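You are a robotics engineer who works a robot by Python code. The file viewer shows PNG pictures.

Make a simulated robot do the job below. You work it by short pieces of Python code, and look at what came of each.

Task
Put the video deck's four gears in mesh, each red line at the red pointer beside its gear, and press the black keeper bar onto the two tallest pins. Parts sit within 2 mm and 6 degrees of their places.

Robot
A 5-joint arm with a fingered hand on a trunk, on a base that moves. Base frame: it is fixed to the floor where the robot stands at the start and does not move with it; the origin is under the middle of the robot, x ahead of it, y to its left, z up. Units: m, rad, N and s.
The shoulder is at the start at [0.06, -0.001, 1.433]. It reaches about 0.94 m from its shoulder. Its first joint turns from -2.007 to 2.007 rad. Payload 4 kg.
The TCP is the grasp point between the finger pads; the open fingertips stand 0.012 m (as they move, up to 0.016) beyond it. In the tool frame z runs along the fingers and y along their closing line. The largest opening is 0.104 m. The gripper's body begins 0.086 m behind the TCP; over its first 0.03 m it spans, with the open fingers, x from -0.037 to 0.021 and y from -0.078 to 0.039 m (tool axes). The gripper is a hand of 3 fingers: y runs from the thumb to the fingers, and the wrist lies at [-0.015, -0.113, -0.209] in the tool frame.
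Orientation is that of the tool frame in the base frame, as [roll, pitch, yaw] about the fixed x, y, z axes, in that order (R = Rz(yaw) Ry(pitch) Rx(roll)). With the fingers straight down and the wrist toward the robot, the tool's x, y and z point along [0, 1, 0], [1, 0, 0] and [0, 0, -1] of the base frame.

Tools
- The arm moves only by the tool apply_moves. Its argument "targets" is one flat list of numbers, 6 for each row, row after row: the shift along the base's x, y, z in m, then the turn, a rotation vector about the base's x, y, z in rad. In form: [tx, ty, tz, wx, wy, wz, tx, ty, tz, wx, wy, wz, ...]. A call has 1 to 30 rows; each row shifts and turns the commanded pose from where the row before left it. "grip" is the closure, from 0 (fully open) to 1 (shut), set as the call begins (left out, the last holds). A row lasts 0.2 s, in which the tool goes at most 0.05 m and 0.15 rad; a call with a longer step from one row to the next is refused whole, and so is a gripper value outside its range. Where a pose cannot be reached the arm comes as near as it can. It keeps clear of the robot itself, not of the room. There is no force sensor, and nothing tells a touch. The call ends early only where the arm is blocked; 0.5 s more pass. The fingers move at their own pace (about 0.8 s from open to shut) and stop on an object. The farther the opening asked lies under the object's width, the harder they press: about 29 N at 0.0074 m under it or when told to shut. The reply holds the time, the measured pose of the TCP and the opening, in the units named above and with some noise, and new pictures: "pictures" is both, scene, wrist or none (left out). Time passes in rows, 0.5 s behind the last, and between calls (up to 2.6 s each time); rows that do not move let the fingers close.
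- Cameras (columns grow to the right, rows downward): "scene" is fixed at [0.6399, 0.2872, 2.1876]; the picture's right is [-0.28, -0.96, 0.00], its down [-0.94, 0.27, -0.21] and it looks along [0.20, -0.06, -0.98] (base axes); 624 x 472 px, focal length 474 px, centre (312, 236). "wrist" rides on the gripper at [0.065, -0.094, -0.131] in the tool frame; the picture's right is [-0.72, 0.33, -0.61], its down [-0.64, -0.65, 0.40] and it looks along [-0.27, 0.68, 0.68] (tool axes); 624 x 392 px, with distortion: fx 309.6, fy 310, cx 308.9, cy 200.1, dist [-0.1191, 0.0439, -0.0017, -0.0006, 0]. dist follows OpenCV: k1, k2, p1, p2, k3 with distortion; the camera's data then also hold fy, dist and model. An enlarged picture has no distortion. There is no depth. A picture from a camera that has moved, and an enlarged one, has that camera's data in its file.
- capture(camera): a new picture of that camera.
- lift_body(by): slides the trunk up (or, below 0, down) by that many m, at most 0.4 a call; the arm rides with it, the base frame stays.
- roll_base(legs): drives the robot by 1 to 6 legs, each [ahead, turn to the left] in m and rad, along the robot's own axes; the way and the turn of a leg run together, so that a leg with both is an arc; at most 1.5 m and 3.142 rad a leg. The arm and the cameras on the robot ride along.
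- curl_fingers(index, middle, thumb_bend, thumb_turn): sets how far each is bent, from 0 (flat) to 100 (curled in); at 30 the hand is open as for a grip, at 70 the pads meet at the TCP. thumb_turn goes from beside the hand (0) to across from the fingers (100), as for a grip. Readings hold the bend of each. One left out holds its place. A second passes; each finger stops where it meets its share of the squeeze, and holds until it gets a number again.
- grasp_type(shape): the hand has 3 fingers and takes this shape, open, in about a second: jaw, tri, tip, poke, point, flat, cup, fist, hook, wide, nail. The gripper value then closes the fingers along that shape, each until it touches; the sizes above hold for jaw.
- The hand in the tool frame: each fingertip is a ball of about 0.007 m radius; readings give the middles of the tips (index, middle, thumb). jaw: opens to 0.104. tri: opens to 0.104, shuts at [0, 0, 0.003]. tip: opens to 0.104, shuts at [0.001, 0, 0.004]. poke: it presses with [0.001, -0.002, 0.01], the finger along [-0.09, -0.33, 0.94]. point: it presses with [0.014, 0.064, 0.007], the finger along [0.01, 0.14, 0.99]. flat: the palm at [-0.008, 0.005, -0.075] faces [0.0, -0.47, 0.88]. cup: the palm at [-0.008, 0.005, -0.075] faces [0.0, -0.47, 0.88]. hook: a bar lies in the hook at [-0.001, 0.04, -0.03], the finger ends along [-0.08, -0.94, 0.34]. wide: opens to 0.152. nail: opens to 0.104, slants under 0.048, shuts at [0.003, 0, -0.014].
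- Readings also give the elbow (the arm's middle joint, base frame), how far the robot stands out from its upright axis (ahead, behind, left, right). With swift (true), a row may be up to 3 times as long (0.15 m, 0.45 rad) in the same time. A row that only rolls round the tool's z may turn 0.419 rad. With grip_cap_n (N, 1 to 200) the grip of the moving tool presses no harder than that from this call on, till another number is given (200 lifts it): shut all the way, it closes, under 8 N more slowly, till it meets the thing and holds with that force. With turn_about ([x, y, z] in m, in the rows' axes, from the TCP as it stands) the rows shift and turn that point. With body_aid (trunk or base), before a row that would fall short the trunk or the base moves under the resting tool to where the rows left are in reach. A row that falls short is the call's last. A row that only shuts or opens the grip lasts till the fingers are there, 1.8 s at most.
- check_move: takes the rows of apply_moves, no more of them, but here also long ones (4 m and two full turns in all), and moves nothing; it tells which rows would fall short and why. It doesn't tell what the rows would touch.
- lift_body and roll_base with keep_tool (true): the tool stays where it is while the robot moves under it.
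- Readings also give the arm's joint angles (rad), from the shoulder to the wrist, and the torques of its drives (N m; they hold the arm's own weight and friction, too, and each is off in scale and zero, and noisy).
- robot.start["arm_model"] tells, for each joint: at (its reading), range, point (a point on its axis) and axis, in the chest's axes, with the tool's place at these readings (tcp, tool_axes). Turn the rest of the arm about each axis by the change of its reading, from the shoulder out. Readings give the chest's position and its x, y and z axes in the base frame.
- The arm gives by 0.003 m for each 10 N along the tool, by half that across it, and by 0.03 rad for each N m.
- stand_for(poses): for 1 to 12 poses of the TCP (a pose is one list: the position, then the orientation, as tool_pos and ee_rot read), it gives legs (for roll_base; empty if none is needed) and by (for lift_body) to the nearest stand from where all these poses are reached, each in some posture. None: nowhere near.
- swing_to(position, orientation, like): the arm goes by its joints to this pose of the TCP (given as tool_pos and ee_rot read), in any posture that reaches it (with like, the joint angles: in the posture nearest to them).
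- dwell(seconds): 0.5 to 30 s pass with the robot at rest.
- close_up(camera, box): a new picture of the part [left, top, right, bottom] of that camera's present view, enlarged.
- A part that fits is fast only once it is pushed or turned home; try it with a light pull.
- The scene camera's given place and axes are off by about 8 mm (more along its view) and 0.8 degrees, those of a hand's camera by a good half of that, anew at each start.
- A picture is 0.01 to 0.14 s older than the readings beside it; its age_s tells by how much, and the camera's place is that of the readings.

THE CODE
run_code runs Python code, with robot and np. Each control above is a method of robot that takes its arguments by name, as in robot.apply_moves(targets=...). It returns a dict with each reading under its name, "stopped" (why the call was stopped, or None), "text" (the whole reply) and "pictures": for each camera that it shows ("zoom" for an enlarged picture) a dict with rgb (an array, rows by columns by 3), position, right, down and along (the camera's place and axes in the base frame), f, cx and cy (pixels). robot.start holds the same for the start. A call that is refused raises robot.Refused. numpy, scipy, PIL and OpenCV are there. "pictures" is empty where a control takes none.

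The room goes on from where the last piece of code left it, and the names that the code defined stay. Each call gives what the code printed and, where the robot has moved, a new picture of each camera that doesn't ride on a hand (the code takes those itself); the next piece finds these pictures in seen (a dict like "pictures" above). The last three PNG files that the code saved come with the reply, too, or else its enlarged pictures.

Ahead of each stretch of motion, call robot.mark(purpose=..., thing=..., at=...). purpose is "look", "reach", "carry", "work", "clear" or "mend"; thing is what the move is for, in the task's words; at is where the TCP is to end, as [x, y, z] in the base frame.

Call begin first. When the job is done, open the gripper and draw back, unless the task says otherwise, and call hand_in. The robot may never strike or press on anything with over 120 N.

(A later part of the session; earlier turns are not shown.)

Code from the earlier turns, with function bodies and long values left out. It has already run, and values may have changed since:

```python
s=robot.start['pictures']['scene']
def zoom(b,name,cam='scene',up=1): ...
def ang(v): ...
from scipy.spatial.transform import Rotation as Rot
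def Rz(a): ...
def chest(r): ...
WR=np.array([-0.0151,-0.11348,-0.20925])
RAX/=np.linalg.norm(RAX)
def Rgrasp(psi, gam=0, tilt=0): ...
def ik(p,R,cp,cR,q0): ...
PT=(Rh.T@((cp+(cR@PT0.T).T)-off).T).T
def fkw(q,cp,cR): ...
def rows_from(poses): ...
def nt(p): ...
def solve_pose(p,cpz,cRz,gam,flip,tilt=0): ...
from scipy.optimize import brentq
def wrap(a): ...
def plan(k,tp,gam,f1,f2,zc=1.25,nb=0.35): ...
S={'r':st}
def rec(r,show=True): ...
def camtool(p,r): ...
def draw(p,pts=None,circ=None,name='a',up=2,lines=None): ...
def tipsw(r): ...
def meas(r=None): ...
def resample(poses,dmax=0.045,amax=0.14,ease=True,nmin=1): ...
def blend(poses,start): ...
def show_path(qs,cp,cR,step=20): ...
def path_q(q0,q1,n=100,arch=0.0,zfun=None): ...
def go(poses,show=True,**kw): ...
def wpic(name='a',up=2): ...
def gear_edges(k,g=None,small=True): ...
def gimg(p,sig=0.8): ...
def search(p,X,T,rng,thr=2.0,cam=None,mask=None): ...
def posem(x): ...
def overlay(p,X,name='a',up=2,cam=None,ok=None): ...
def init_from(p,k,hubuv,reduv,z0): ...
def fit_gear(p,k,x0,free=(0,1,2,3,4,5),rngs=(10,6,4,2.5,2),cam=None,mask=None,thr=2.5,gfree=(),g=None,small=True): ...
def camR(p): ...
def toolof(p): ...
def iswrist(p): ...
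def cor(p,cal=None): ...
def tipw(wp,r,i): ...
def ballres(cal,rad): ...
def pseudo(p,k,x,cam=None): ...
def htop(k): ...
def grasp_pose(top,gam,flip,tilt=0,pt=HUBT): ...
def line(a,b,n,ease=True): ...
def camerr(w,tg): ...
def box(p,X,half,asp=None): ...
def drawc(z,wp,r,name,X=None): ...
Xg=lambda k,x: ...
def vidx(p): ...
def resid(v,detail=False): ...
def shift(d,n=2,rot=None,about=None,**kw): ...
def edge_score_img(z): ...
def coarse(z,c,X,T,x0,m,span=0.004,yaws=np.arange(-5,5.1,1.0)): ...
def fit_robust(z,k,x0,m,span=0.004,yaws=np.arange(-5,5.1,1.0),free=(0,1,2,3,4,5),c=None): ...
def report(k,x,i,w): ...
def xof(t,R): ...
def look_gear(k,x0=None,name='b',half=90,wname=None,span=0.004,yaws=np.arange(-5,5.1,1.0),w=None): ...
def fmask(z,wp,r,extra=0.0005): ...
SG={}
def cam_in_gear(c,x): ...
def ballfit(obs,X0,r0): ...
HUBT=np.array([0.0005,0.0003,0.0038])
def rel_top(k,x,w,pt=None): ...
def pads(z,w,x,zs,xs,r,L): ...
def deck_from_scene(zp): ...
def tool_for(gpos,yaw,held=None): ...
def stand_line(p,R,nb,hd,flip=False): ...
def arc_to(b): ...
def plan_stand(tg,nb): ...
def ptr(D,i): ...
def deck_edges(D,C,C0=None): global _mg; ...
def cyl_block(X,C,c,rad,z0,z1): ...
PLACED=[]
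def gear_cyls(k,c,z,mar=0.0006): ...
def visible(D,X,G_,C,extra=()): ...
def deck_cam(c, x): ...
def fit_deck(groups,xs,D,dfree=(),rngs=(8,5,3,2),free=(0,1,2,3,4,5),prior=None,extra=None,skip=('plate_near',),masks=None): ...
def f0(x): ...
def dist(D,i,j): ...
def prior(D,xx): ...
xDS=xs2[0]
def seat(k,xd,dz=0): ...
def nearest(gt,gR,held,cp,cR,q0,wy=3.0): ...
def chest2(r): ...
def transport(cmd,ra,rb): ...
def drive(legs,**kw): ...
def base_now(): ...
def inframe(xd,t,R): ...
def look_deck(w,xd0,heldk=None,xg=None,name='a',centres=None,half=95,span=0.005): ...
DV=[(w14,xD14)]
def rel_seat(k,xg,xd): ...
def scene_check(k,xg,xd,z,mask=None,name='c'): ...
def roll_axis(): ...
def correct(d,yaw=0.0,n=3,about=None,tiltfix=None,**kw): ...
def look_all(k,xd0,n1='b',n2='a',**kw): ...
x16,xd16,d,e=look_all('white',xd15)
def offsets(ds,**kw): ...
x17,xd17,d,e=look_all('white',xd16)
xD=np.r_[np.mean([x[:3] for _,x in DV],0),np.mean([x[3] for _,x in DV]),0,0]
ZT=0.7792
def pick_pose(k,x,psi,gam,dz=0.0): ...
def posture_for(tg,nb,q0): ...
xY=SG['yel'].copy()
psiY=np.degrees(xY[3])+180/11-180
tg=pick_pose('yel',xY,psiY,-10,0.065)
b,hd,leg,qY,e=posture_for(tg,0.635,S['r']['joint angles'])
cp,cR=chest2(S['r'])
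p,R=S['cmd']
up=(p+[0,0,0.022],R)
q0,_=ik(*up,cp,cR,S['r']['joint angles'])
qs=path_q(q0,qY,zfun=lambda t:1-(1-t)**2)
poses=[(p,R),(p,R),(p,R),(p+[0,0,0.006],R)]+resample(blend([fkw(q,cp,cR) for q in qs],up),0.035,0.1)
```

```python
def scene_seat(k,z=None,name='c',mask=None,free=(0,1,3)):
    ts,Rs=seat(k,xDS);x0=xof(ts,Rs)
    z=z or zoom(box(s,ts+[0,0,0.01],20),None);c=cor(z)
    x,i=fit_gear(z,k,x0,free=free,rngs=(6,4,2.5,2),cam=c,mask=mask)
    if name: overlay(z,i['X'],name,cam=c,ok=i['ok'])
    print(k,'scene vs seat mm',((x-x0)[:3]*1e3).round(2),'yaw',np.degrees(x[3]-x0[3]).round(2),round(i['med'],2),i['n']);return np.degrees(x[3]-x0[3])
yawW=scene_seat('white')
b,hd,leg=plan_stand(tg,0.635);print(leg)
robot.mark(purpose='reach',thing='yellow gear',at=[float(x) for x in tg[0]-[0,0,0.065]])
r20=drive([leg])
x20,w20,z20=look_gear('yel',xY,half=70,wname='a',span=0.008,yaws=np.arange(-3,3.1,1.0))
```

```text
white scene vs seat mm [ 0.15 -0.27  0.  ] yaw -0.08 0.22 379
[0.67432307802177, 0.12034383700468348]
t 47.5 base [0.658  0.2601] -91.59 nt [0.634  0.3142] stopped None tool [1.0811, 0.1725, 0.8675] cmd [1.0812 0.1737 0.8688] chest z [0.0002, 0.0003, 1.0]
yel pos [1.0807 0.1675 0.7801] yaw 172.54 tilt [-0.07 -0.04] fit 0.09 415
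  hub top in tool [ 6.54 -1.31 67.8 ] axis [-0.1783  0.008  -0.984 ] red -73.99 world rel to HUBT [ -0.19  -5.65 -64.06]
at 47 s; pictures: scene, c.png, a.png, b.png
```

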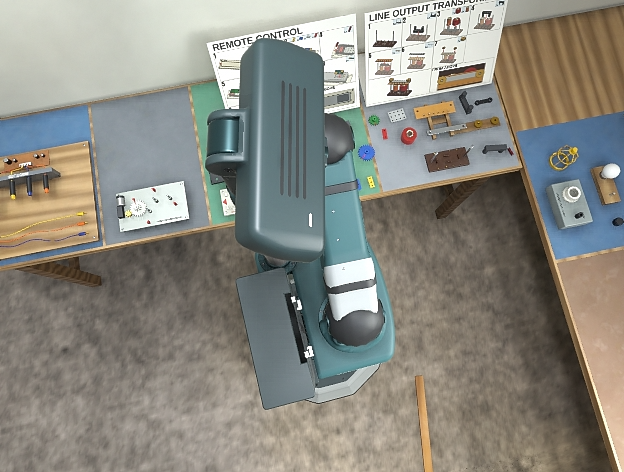

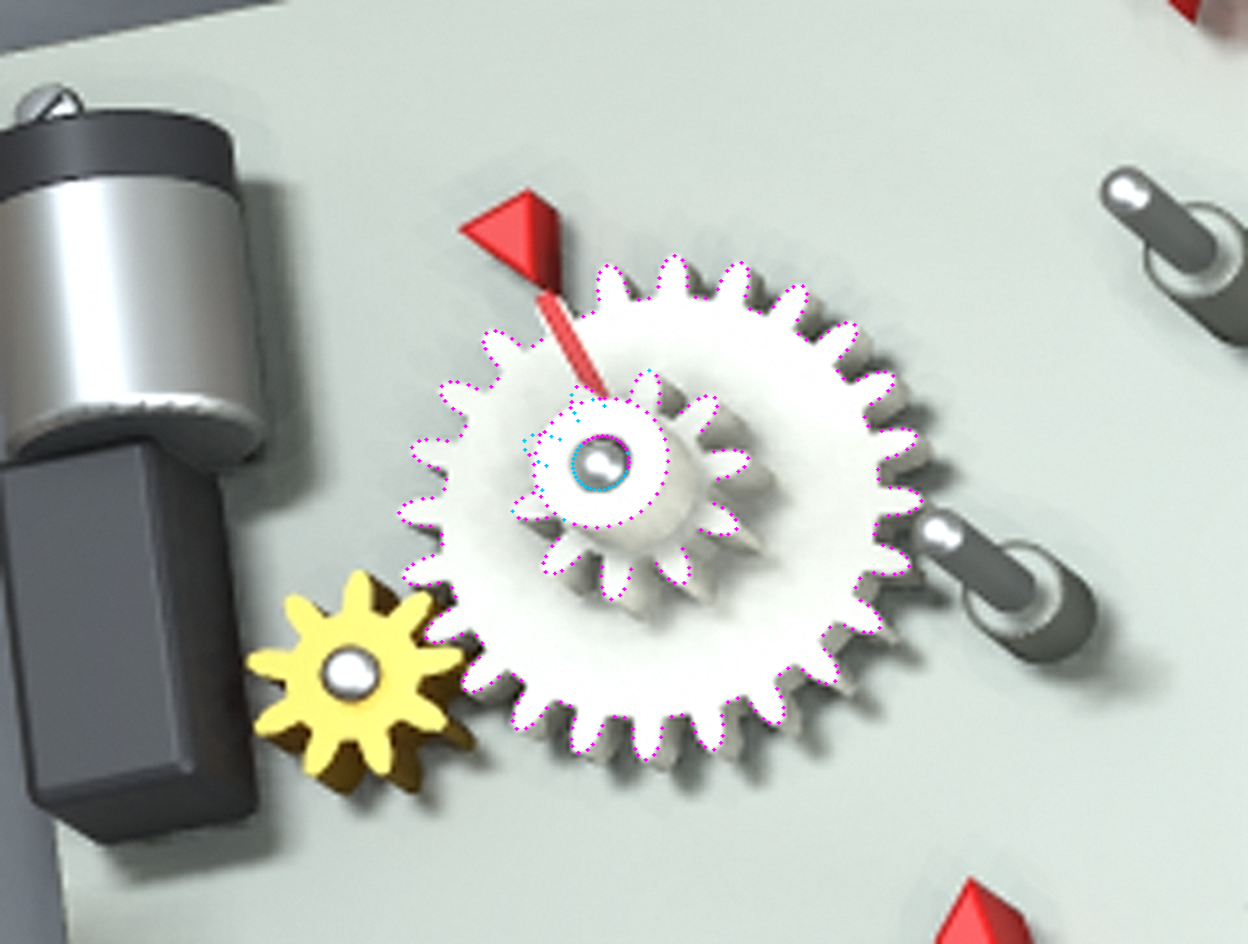

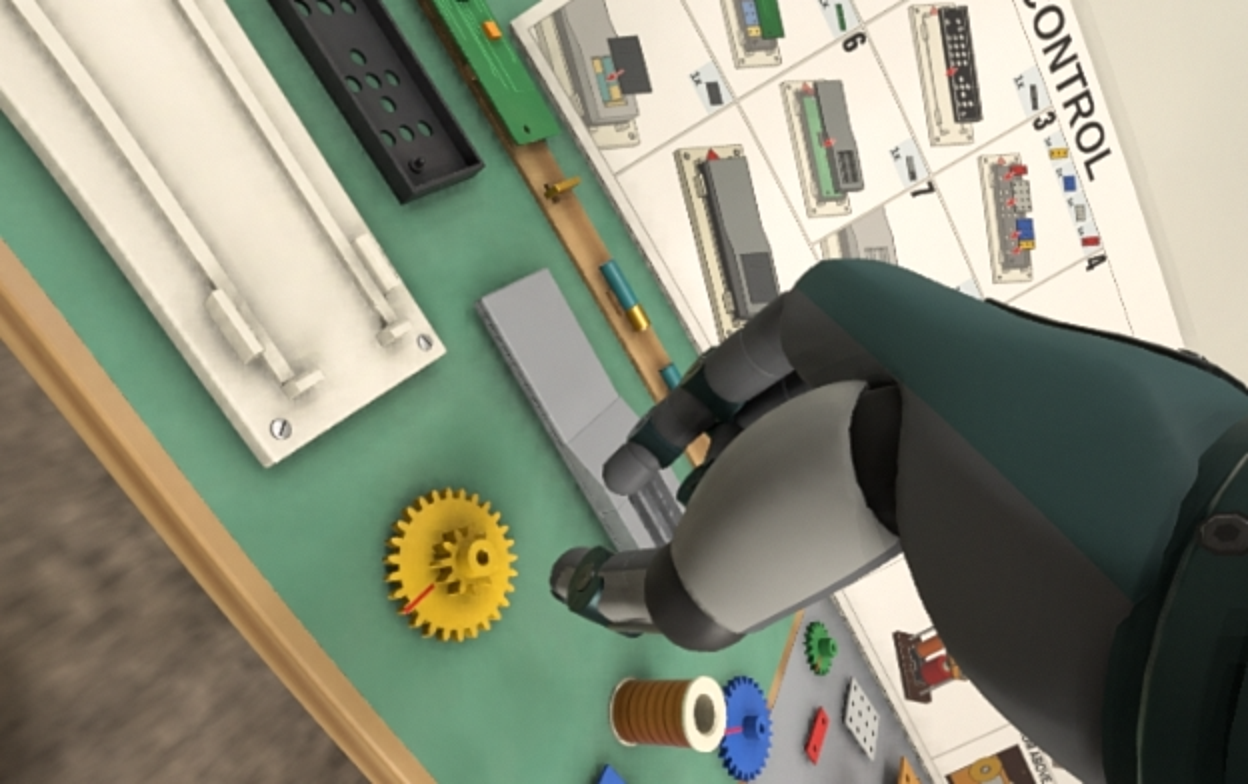

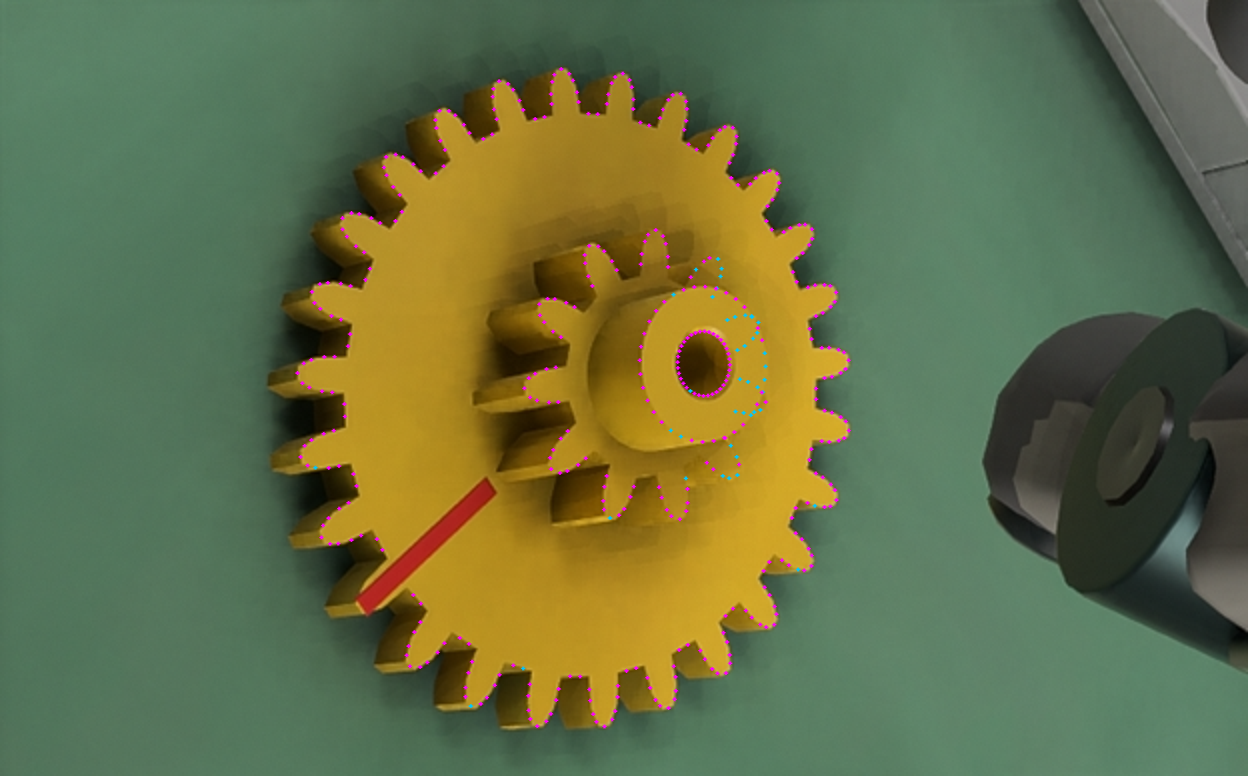

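```python
PADC=np.array([0.00015,0.0006,0.0032])
def pad_err(k,x,w,depth):
    tt,Rt=toolof(w);t,R=posem(x);return t+R@[0,0,htop(k)-depth]-tt-Rt@PADC
def approach(k,x,w,depth,above,psi=None,n=4,flip=False,prof=None,**kw):
    d=pad_err(k,x,w,depth)+[0,0,above];p,R=S['cmd'];tgt=p+R@PADC+d
    cp,cR=chest2(S['r'])
    # keep the pad line level and choose the side lean that gives the wanted closing direction
    Ra=toolof(w)[1];psi_c=ang(R[:,1])+(0 if psi is None else wrap(psi-ang(Ra[:,1])))
    def mk(g): return Rgrasp(psi_c,g)
    def mis(g):
        R2=mk(g);w_=tgt-R2@PADC+R2@WR;return wrap(ang(w_[:2]-(cp+cR@PT[1])[:2])+(180 if flip else 0)-ang(R2@RAX))
    g=brentq(mis,-30,30);R2=mk(g);p2=tgt-R2@PADC;print('  move',(d*1e3).round(2),'lean',round(g,2),'psi',round(psi_c,2))
    return go(line((p,R),(p2,R2),n),**kw)
psiY=np.degrees(x20[3])+180/11-180
r21=approach('yel',x20,w20,0.0014,0.008,psiY,n=5)
x21,w21,z21=look_gear('yel',x20,span=0.004,yaws=np.arange(-2,2.1,1.0));print('pad err',(pad_err('yel',x21,w21,0.0014)*1e3).round(2),'psi',ang(toolof(w21)[1][:,1]),psiY)
```

```text
move [ -0.52  -5.46 -58.11] lean -10.55 psi 8.79
t 48.9 pos [1.0791 0.165  0.8107] err mm [-1.6 -3.3 -0. ] rot err deg [-0.12 -0.68 -0.06] w 0.0242
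  q [-1.511, 1.127, 0.0, 2.164, 0.0, -0.829, -0.302] tq [0.3, -22.34, 0.24, -0.25, -0.09, -0.69, -0.1] tips [[-0.0001, 0.0186, 0.0041], [-0.0083, -0.0039, -0.047], [-0.0005, -0.0196, 0.0028]] [60.0, 93.0, 60.0, 100.0]
yel pos [1.0789 0.1669 0.7798] yaw 172.53 tilt [ 0.1  -0.11] fit 0.11 324
  hub top in tool [2.52 1.27 9.83] axis [-0.188   0.0106 -0.9821] red -74.24 world rel to HUBT [ 0.91  1.   -6.29]
pad err [ 0.59  1.19 -8.35] psi 8.675485054776871 8.90777364167684
at 49 s; pictures: scene, b.png
```

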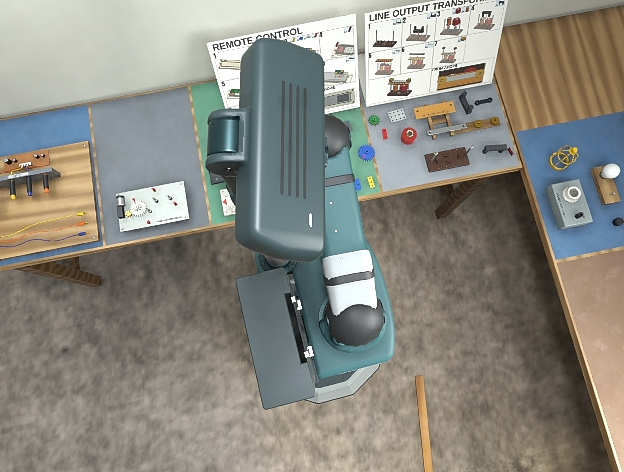

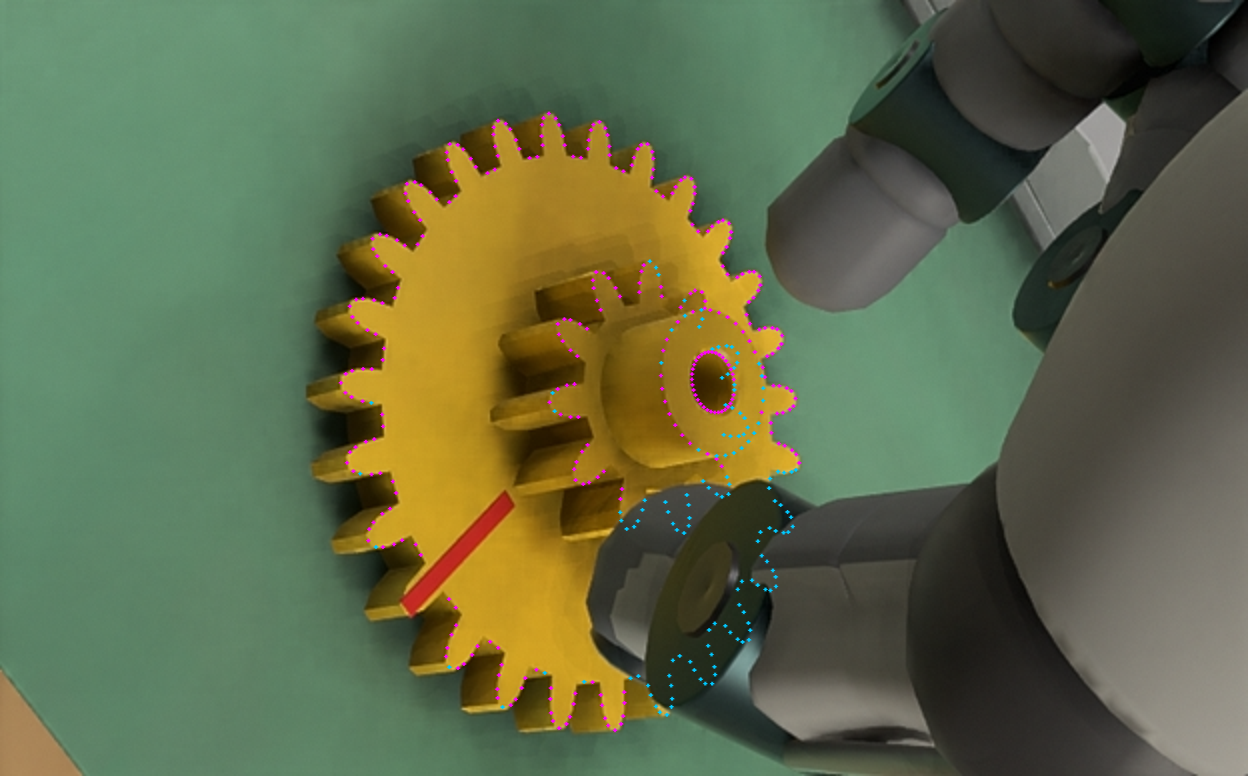

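```python
r22=offsets([[0.3,0.7,-3],[0.6,1.3,-6.8],[0.6,1.3,-8.5]],grip=0.845)
x22,w22,z22=look_gear('yel',x21,span=0.004,yaws=np.arange(-2,2.1,1.0));print('pad err',(pad_err('yel',x22,w22,0.0014)*1e3).round(2))
```

```text
t 49.9 pos [1.0814 0.1672 0.8023] err mm [ 0.1 -2.4  0.1] rot err deg [-0.05 -0.78 -0.04] w 0.0174
  q [-1.515, 1.152, 0.0, 2.145, 0.0, -0.836, -0.298] tq [0.13, -21.77, 0.17, 0.26, -0.08, -0.55, -0.02] tips [[0.0004, 0.0153, 0.0033], [-0.0083, -0.0039, -0.047], [-0.0002, -0.0162, 0.0029]] [64.0, 93.0, 63.0, 100.0]
yel pos [1.0802 0.1676 0.7775] yaw 172.41 tilt [ 0.   -0.04] fit 0.11 266
  hub top in tool [-0.53 -0.04  2.23] axis [-0.1865  0.0121 -0.9824] red -74.05 world rel to HUBT [-0.24 -0.77  1.73]
pad err [-0.57 -0.58 -0.33]
at 50 s; pictures: scene, b.png
```

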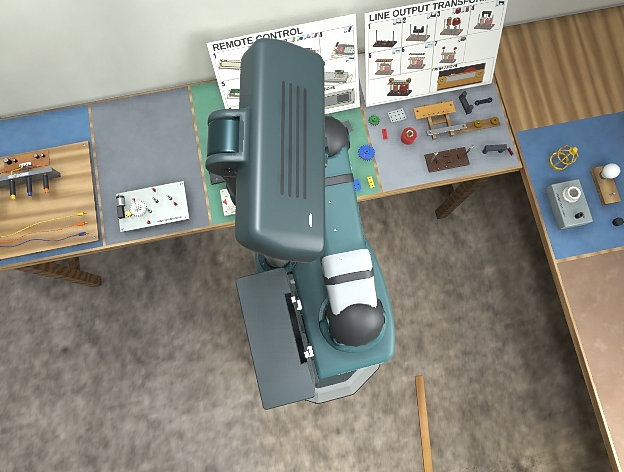

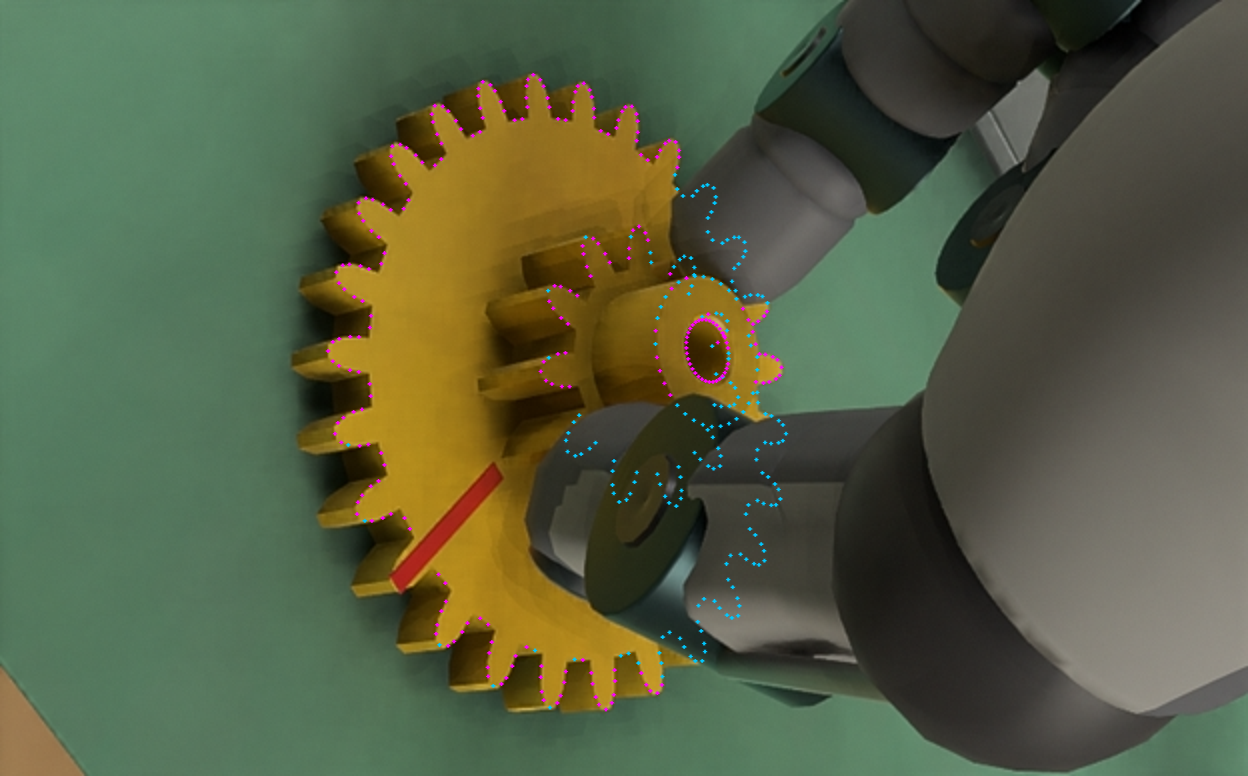

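```python
r23=offsets([[-0.3,-0.4,-0.6],[-0.3,-0.4,-0.6]],grip=1.0,grip_cap_n=9)
x23,w23,z23=look_gear('yel',x22,name='a',span=0.003,yaws=np.arange(-3,3.1,1.0))
robot.mark(purpose='carry',thing='yellow gear',at=[1.139,0.666,0.828])
if abs(x23[3]-x22[3])<0.05:
    r24=shift([0,0,0.016],3)
    x24,w24,z24=look_gear('yel',span=0.004)
```

```text
t 51.0 pos [1.0818 0.1669 0.8027] err mm [ 0.8 -2.3  1.1] rot err deg [-0.09 -0.9  -0.07] w 0.0087
  q [-1.513, 1.152, 0.0, 2.145, 0.0, -0.84, -0.3] tq [0.5, -19.37, 0.38, 0.82, -0.14, -0.15, -0.04] tips [[0.0014, 0.0098, 0.0039], [-0.0082, -0.0044, -0.0507], [-0.0004, -0.0125, 0.0027]] [67.0, 95.0, 66.0, 100.0]
yel pos [1.0795 0.1668 0.7806] yaw 172.74 tilt [-0.11 -0.02] fit 0.08 226
  hub top in tool [-0.13 -0.9   2.41] axis [-0.1875  0.0149 -0.9822] red -74.41 world rel to HUBT [-1.15 -0.54  1.47]
t 52.0 pos [1.0809 0.1674 0.8155] err mm [-0.1 -1.8 -2.1] rot err deg [-0.05 -0.78  0.02] w 0.0059
  q [-1.515, 1.107, 0.0, 2.176, 0.0, -0.822, -0.3] tq [0.13, -22.0, 0.49, -0.5, -0.1, -0.56, -0.04] tips [[0.0018, 0.0102, 0.0052], [-0.0081, -0.0033, -0.0575], [-0.0004, -0.0125, 0.0027]] [66.0, 100.0, 67.0, 100.0]
yel pos [1.0781 0.1668 0.792 ] yaw 175.05 tilt [0.2  2.93] fit 0.09 222
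  hub top in tool [-0.16 -0.2   3.33] axis [-0.1967  0.0632 -0.9784] red -77.18 world rel to HUBT [-0.42 -0.63  0.58]
at 52 s; pictures: scene, a.png, b.png
```

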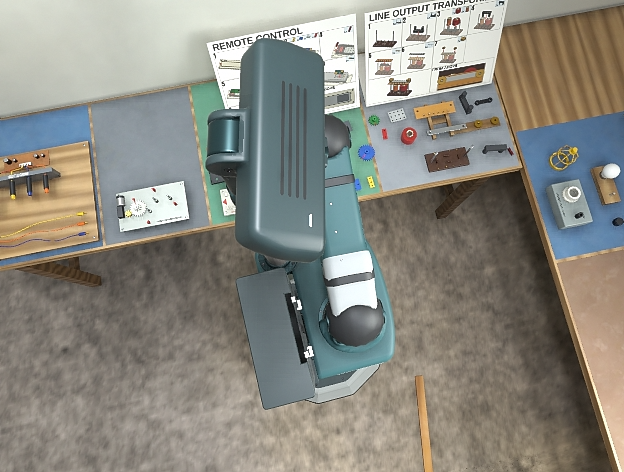

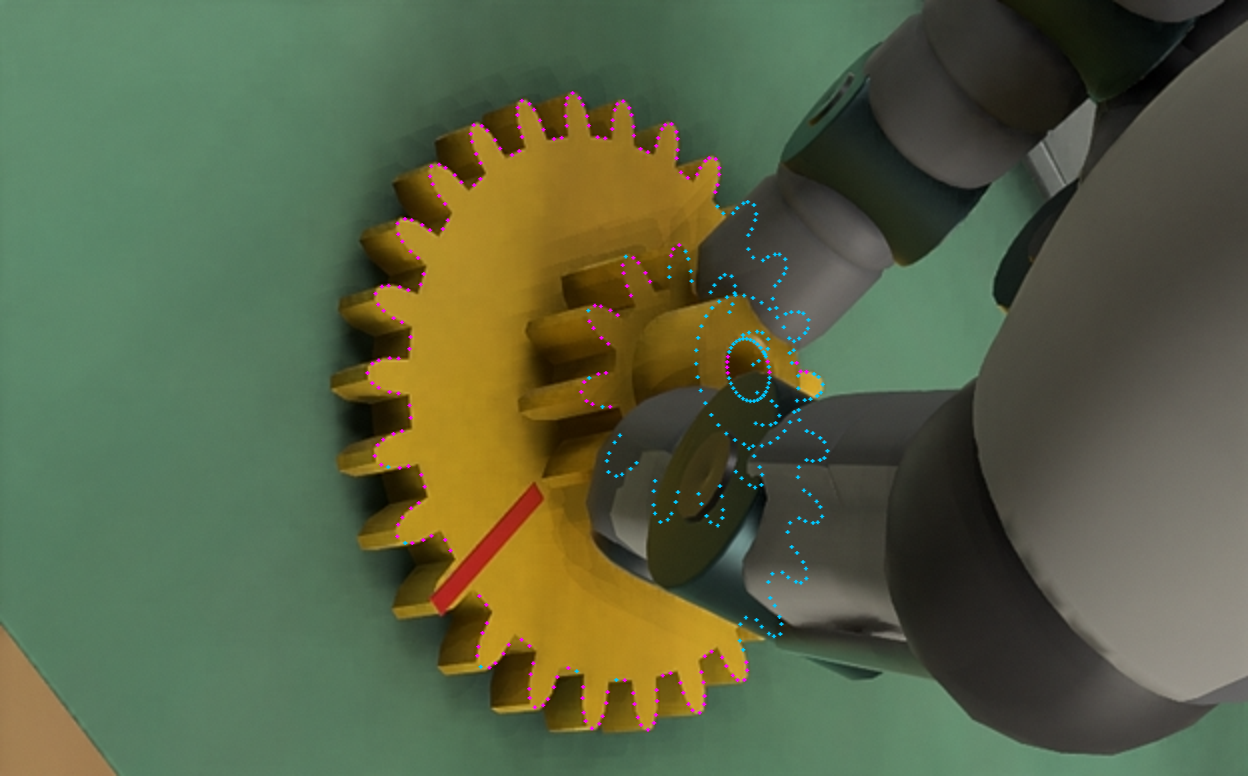

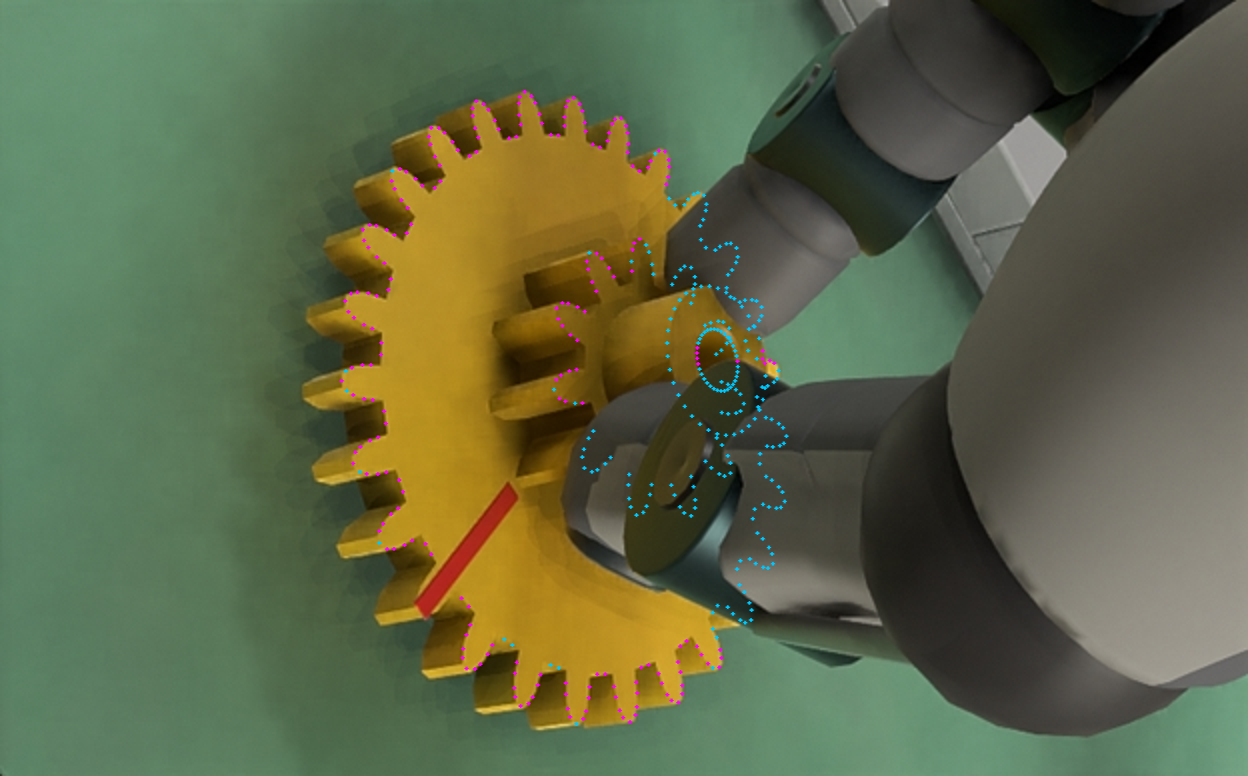

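```python
r25=rec(robot.dwell(seconds=1.5),False)
x25,w25,z25=look_gear('yel',span=0.003,yaws=np.arange(-3,3.1,1.0));print(r25['fingertips'],r25['width'])
```

```text
yel pos [1.0781 0.1668 0.7918] yaw 175.18 tilt [0.26 3.06] fit 0.09 226
  hub top in tool [-0.11 -0.21  3.38] axis [-0.198   0.0651 -0.978 ] red -77.33 world rel to HUBT [-0.43 -0.59  0.52]
[[0.0018, 0.0102, 0.0052], [-0.0069, -0.0023, -0.0558], [-0.0004, -0.0125, 0.0027]] 0.0059
at 54 s; pictures: scene, b.png
```

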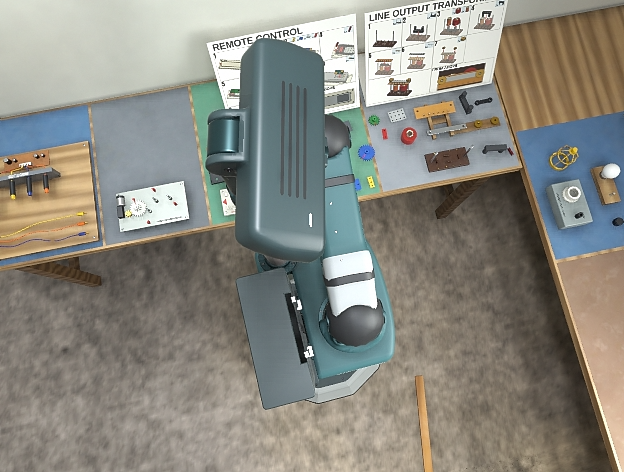

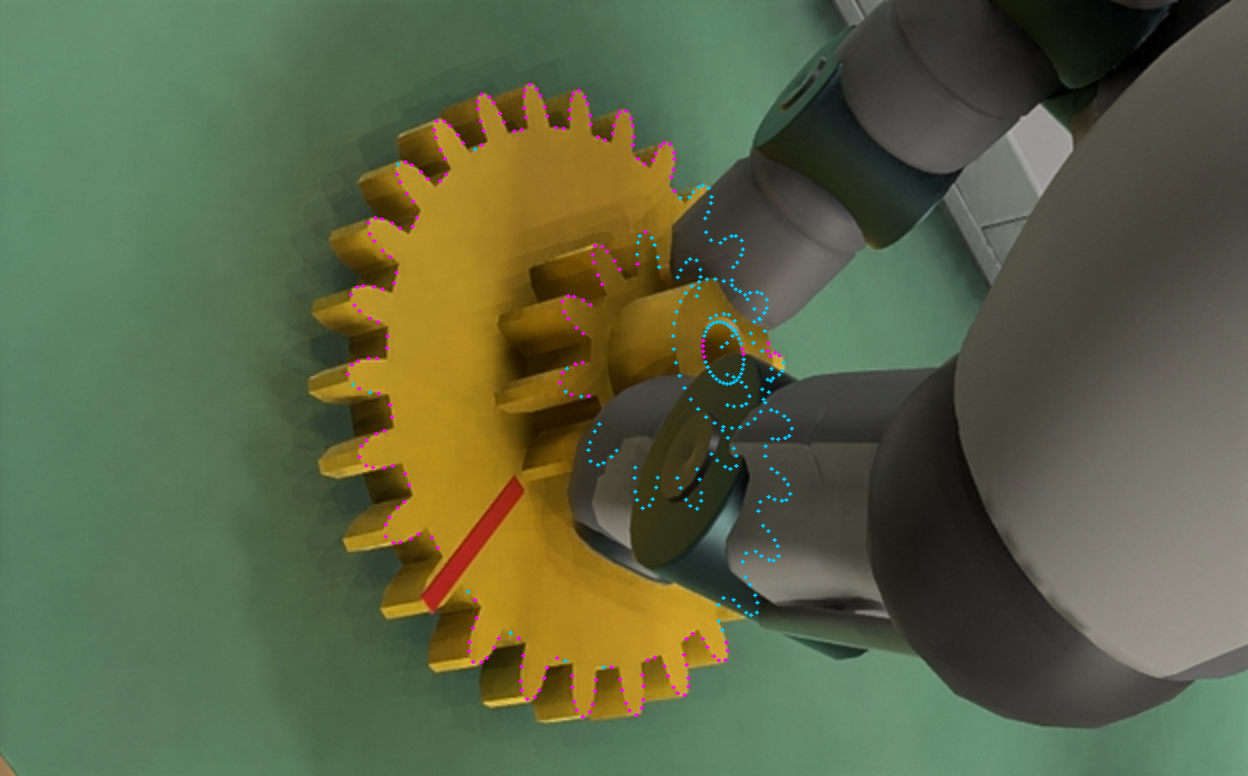

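```python
def place_tool(k,dz):
    gt,gR=seat(k,xD,dz);R=gR@S['held'][1].T;return gt-R@S['held'][0],R
SAG=np.array([-0.1,-0.7,0.0])  # reached minus commanded rotation (deg, base axes), hand not flipped
def unsag(tg,sag):
    R=Rot.from_rotvec(-np.radians(sag)).as_matrix()@tg[1];return tg[0],R
tg=unsag(place_tool('yel',0.046),SAG)
b,hd,leg,qP,e=posture_for(tg,0.635,S['r']['joint angles']);print(b,nt(b),hd,leg,qP,e)
cp,cR=chest2(S['r']);p,R=S['cmd'];q0,e0=ik(p,R,cp,cR,S['r']['joint angles']);print(e0)
qs=path_q(q0,qP,zfun=lambda t:1-(1-t)**2);show_path(qs,cp,cR,25)
poses=resample(blend([fkw(q,cp,cR) for q in qs],(p,R)),0.022,0.08);print(len(poses))
r26=go(poses)
x26,w26,z26=look_gear('yel',span=0.003,yaws=np.arange(-3,3.1,1.0))
```

```text
[0.70854763 0.85088181] [0.635      0.90709128] -98.14426437583693 [-0.5934588630834385, -0.11364054710790568] [-1.42669336  0.93419148  0.          2.21833905  0.         -0.73374421 -0.30251685] 5.197869293606828e-06
0.0002990830777108612
tcp [1.063 0.259 0.818] wrist [0.947 0.255 1.026] elbow [0.956 0.255 1.383] cam [0.951 0.322 0.935] [-1.52  1.09  2.18 -0.8  -0.3 ]
tcp [1.071 0.249 0.842] wrist [0.952 0.248 1.049] elbow [0.946 0.248 1.406] cam [0.958 0.315 0.958] [-1.49  1.02  2.21 -0.77 -0.3 ]
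tcp [1.078 0.239 0.86 ] wrist [0.956 0.24  1.065] elbow [0.938 0.241 1.422] cam [0.965 0.307 0.974] [-1.47  0.97  2.23 -0.75 -0.3 ]
tcp [1.085 0.228 0.871] wrist [0.961 0.233 1.074] elbow [0.933 0.235 1.43 ] cam [0.972 0.299 0.983] [-1.45  0.94  2.23 -0.74 -0.3 ]
tcp [1.092 0.218 0.874] wrist [0.965 0.225 1.076] elbow [0.932 0.228 1.431] cam [0.979 0.291 0.985] [-1.43  0.93  2.22 -0.73 -0.3 ]
6
t 55.0 pos [1.106  0.1248 0.8735] err mm [-0. -1. -1.] rot err deg [-0.41 -0.57  0.17] w 0.0056
  q [-1.426, 0.944, 0.0, 2.217, 0.0, -0.75, -0.307] tq [0.35, -21.6, 0.5, -1.65, -0.09, -0.68, -0.06] tips [[0.001, 0.0096, 0.0036], [-0.0069, -0.0023, -0.0558], [0.0006, -0.0135, 0.0027]] [66.0, 99.0, 67.0, 100.0]
yel pos [1.105  0.1255 0.8483] yaw 166.04 tilt [-1.49  0.77] fit 0.43 125
  hub top in tool [ 1.21 -0.48  4.09] axis [-0.1798  0.0763 -0.9807] red -72.98 world rel to HUBT [-0.8   0.58 -0.48]
at 55 s; pictures: scene, b.png
```

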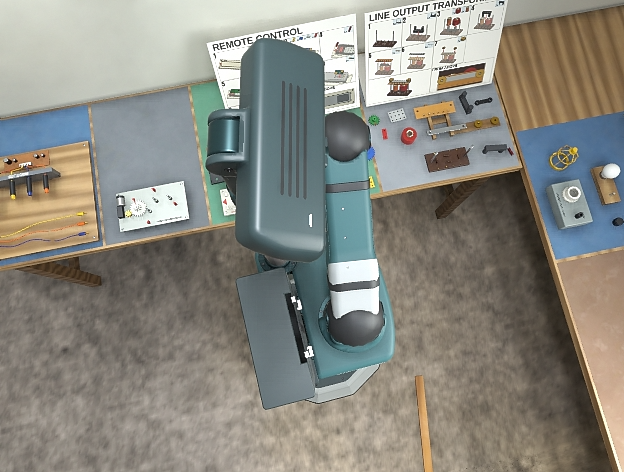

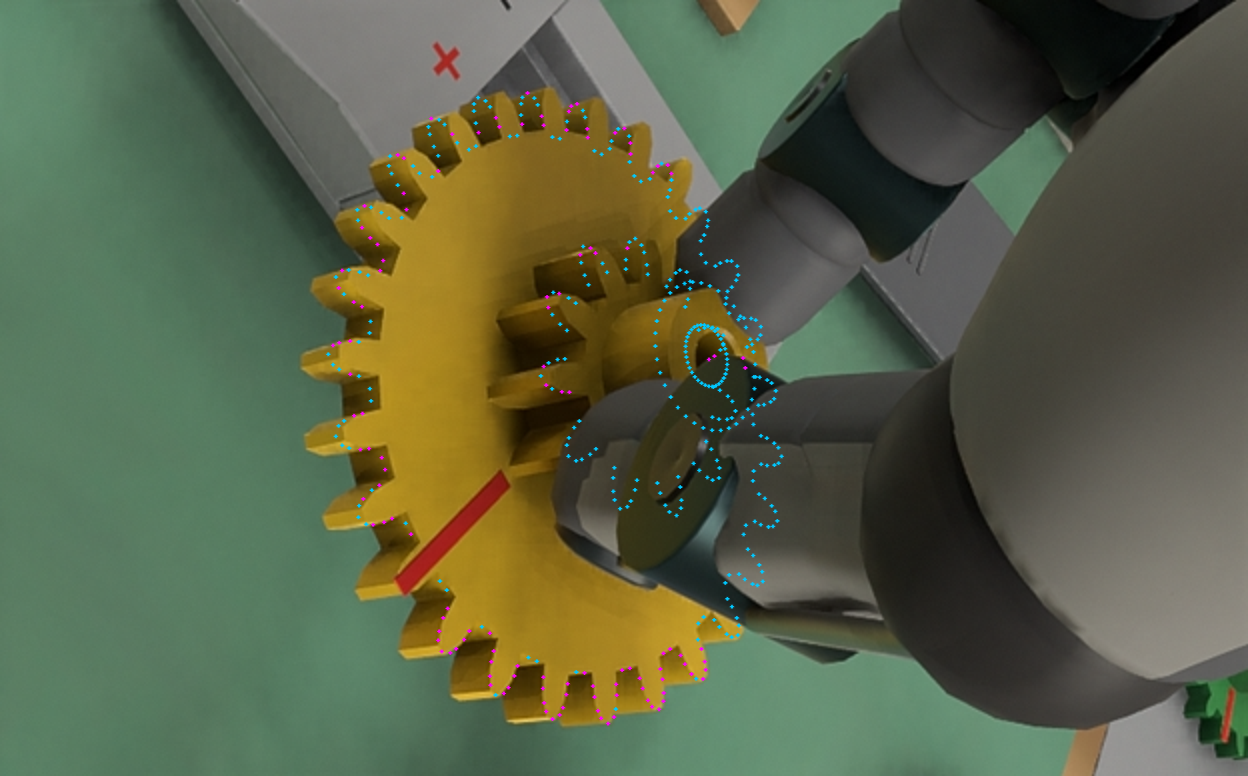

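```python
def redmask(z):
    a=z['rgb'].astype(float);return (a[...,0]>2.2*a[...,1])&(a[...,0]>2.0*a[...,2])&(a[...,0]>60)
x0=x26.copy();x0[3]+=np.radians(-2)
x26,i=fit_robust(z26,'yel',x0,fmask(z26,w26,r26),0.003,np.arange(-4,4.1,0.5));S['held']=report('yel',x26,i,w26)
t,R=posem(x26);overlay(z26,np.r_[i['X'],t+np.array([[r_,0,0.0055] for r_ in np.linspace(0.014,0.028,8)])@R.T],'b',cam=cor(z26))
```

```text
yel pos [1.1057 0.1252 0.8491] yaw 165.82 tilt [-0.06 -1.9 ] fit 0.12 220
  hub top in tool [ 0.24 -0.8   3.45] axis [-0.2014  0.0282 -0.9791] red -72.36 world rel to HUBT [-1.1  -0.26  0.33]
at 55 s; pictures: b.png
```

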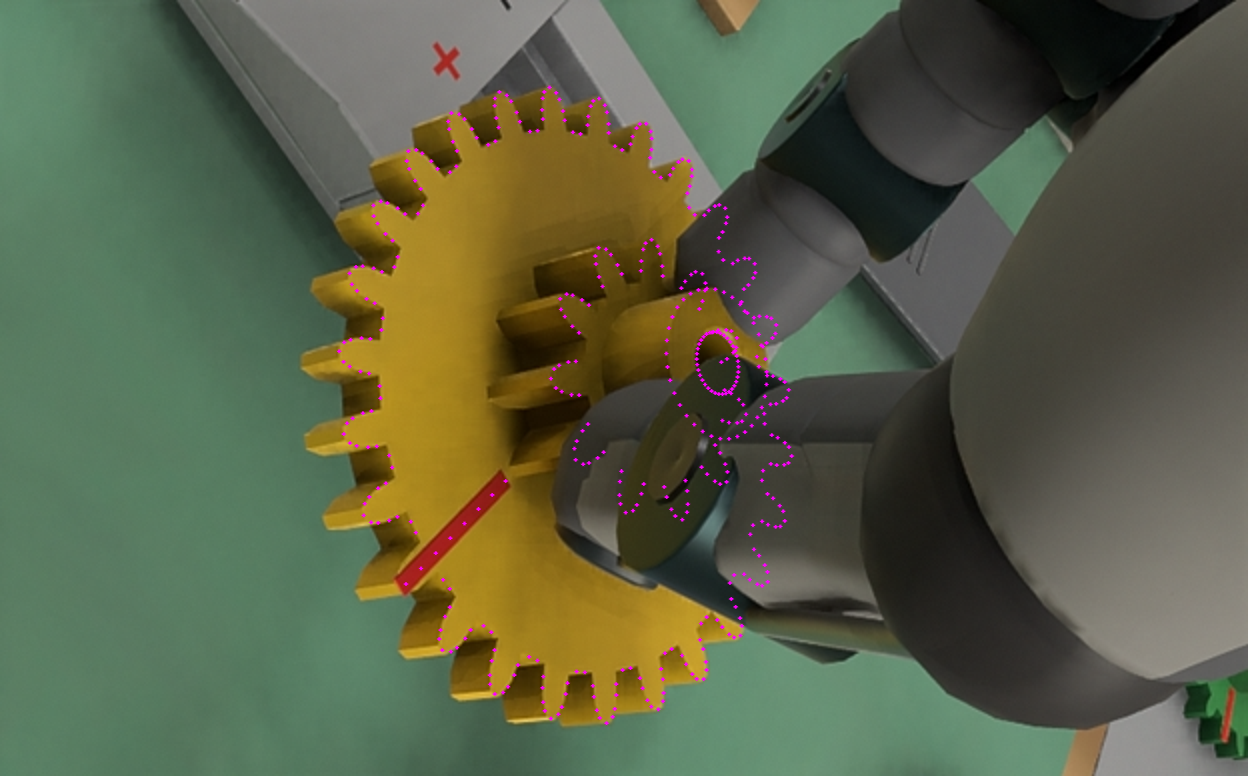

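```python
tg=unsag(place_tool('yel',0.046),SAG)
b,hd,leg,qP,e=posture_for(tg,0.635,S['r']['joint angles']);print(b,nt(b),hd,leg,qP,e)
r27=drive([leg]);print(r27['fingertips'],r27['width'])
x27,w27,z27=look_gear('yel',span=0.003,yaws=np.arange(-6,6.1,1.0),wname='a')
```

```text
[0.7059546  0.81994612] [0.635      0.87604711] -98.1770757664772 [-0.5623099451907442, -0.11421322318817896] [-1.49595717  0.92063065  0.          2.21678118  0.         -0.68345525 -0.31949352] 4.589162993855423e-06
t 58.1 base [0.7047 0.8185] -97.91 nt [0.6339 0.8745] stopped None tool [1.135, 0.6351, 0.8733] cmd [1.1355 0.6361 0.8745] chest z [0.0003, 0.0004, 1.0]
[[0.001, 0.0096, 0.0036], [-0.0069, -0.0023, -0.0558], [0.0005, -0.0125, 0.003]] 0.0059
yel pos [1.1345 0.6344 0.8498] yaw 164.21 tilt [-0.88 -0.94] fit 0.11 234
  hub top in tool [-0.54 -0.84  3.38] axis [-0.1877  0.0442 -0.9812] red -77.07 world rel to HUBT [-1.21 -0.89  0.55]
at 58 s; pictures: scene, a.png, b.png
```

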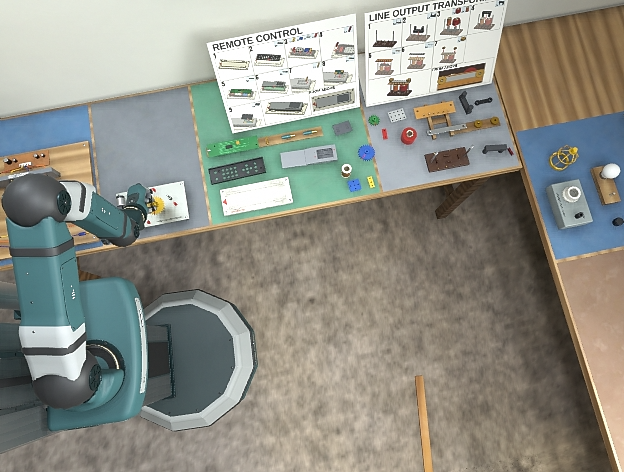

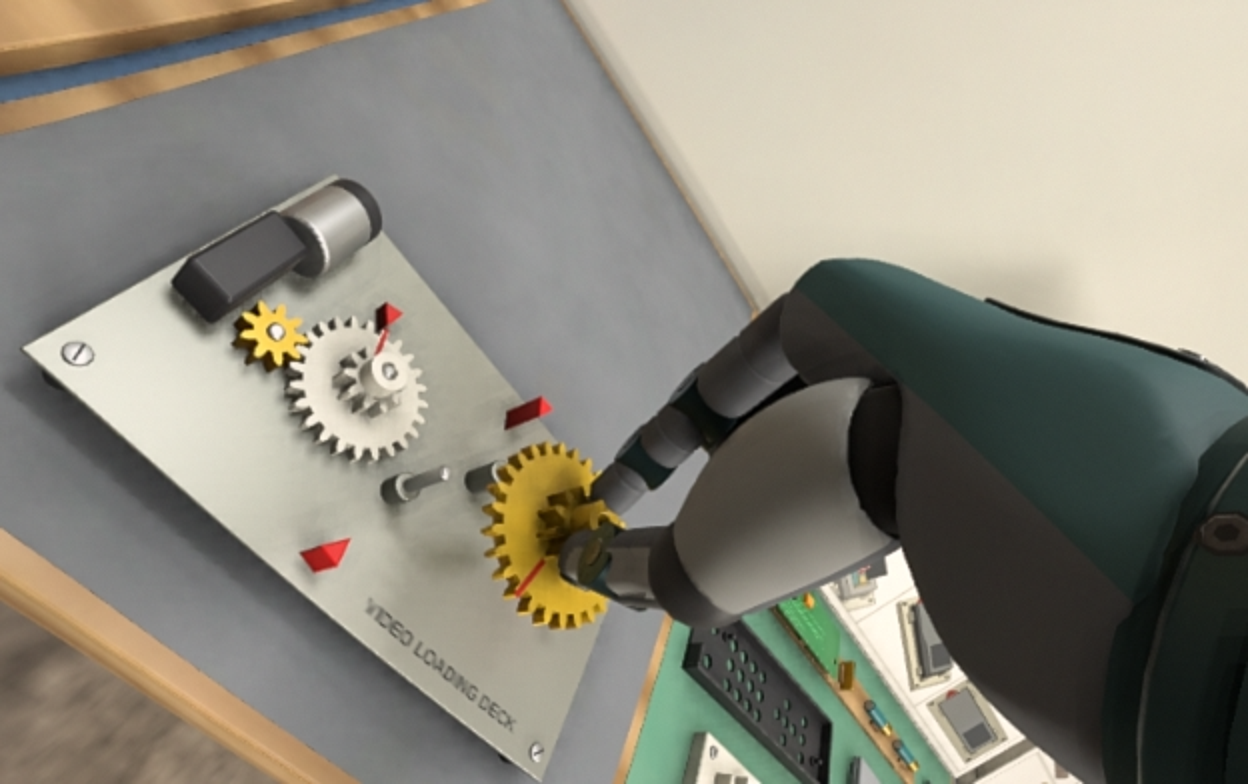

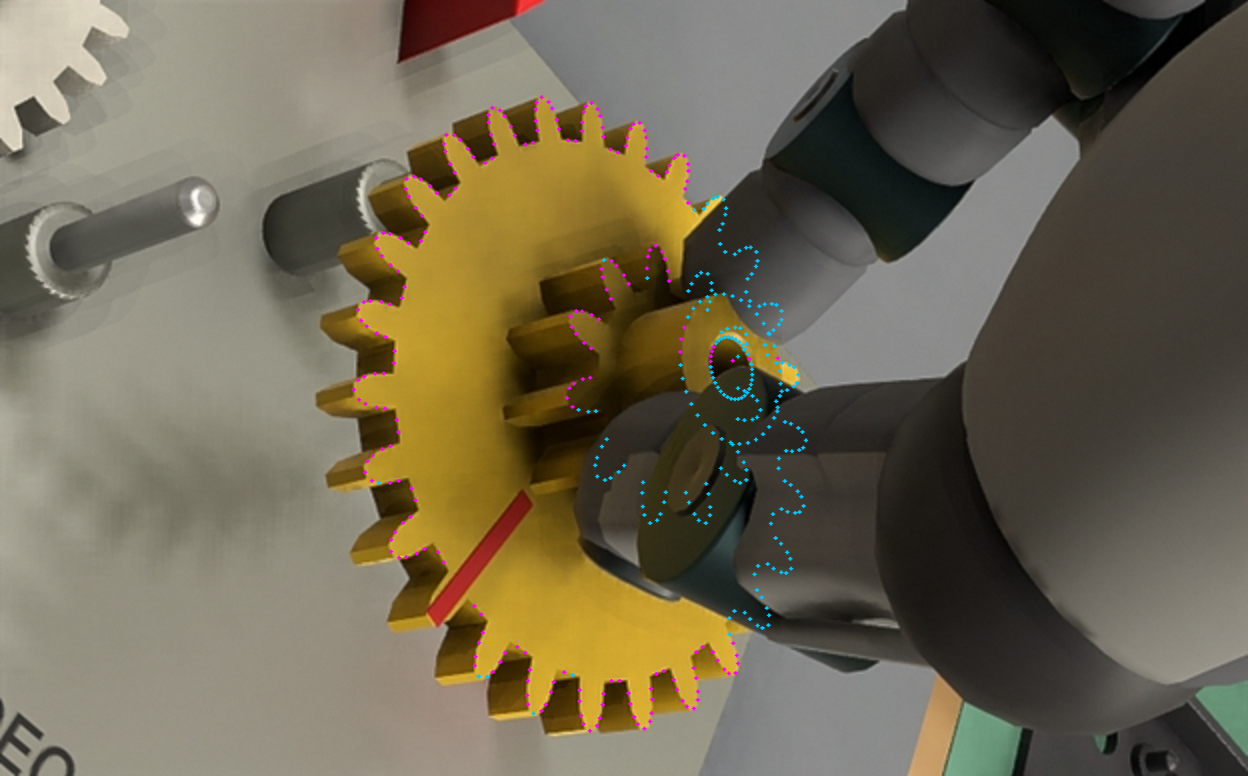

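```python
xd27=look_deck(w27,xD,'yel',x27);d,e=rel_seat('yel',x27,xd27)
def stand_shift(k,xg,xd,dz,yaw_bias=0.0):
    """straight base travel after which the held part reaches its seat upright and at its angle"""
    t,R=posem(xg);gt,gR=(seat(k,xd,dz) if k!='bar' else bar_seat(xd,dz));gR=Rz(yaw_bias)@gR;p,Rc=S['cmd'];held=S['held']
    dR=gR@R.T;gt_c=p+Rc@held[0]+(gt-t);R2=dR@Rc;p2=gt_c-R2@held[0]
    cp,cR=chest2(S['r']);sh=(cp+cR@PT[1])[:2];w=(p2+R2@WR)[:2];u=(R2@RAX)[:2];u/=np.linalg.norm(u);nrm=np.array([-u[1],u[0]])
    return float(nrm@(w-sh)/(nrm@cR[:2,0])),(p2,R2)
L,_=stand_shift('yel',x27,xd27,0.04);print(L)
r28=drive([[L,0.0]]);print(r28['fingertips'])
x28,w28,z28=look_gear('yel',span=0.003,yaws=np.arange(-6,6.1,1.0));xd28=look_deck(w28,xD,'yel',x28);d,e=rel_seat('yel',x28,xd28);print(stand_shift('yel',x28,xd28,0.04)[0])
```

```text
deck [1.1586 0.6988 0.7958] [ 0.18  0.07 -0.02] [(0.16, 179, 183), (0.2, 89, 91), (0.25, 247, 254)]
yel vs seat: bottom [ -5.89 -32.15  44.05] top [ -6.23 -31.8   64.84] rot [-0.95 -0.91  0.41]
-0.02891460273380657
t 59.4 base [0.7078 0.8459] -97.93 nt [0.6347 0.9021] stopped None tool [1.1387, 0.6629, 0.8741] cmd [1.1385 0.6633 0.8745] chest z [0.0002, -0.0006, 1.0]
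[[0.001, 0.0096, 0.0036], [-0.0069, -0.0023, -0.0558], [0.0005, -0.0125, 0.003]]
yel pos [1.1371 0.6616 0.8494] yaw 163.45 tilt [-0.99  0.01] fit 0.11 229
  hub top in tool [-0.45 -0.63  3.2 ] axis [-0.1859  0.06   -0.9807] red -76.53 world rel to HUBT [-1.   -0.77  0.72]
deck [1.1574 0.6975 0.795 ] [ 0.14 -0.01 -0.04] [(0.2, 153, 155), (0.27, 78, 80), (0.26, 213, 220)]
yel vs seat: bottom [-2.03 -3.76 44.39] top [-2.01 -3.41 65.19] rot [-0.98  0.05 -0.31]
0.008507727426010006
at 59 s; pictures: scene, b.png, a.png
```

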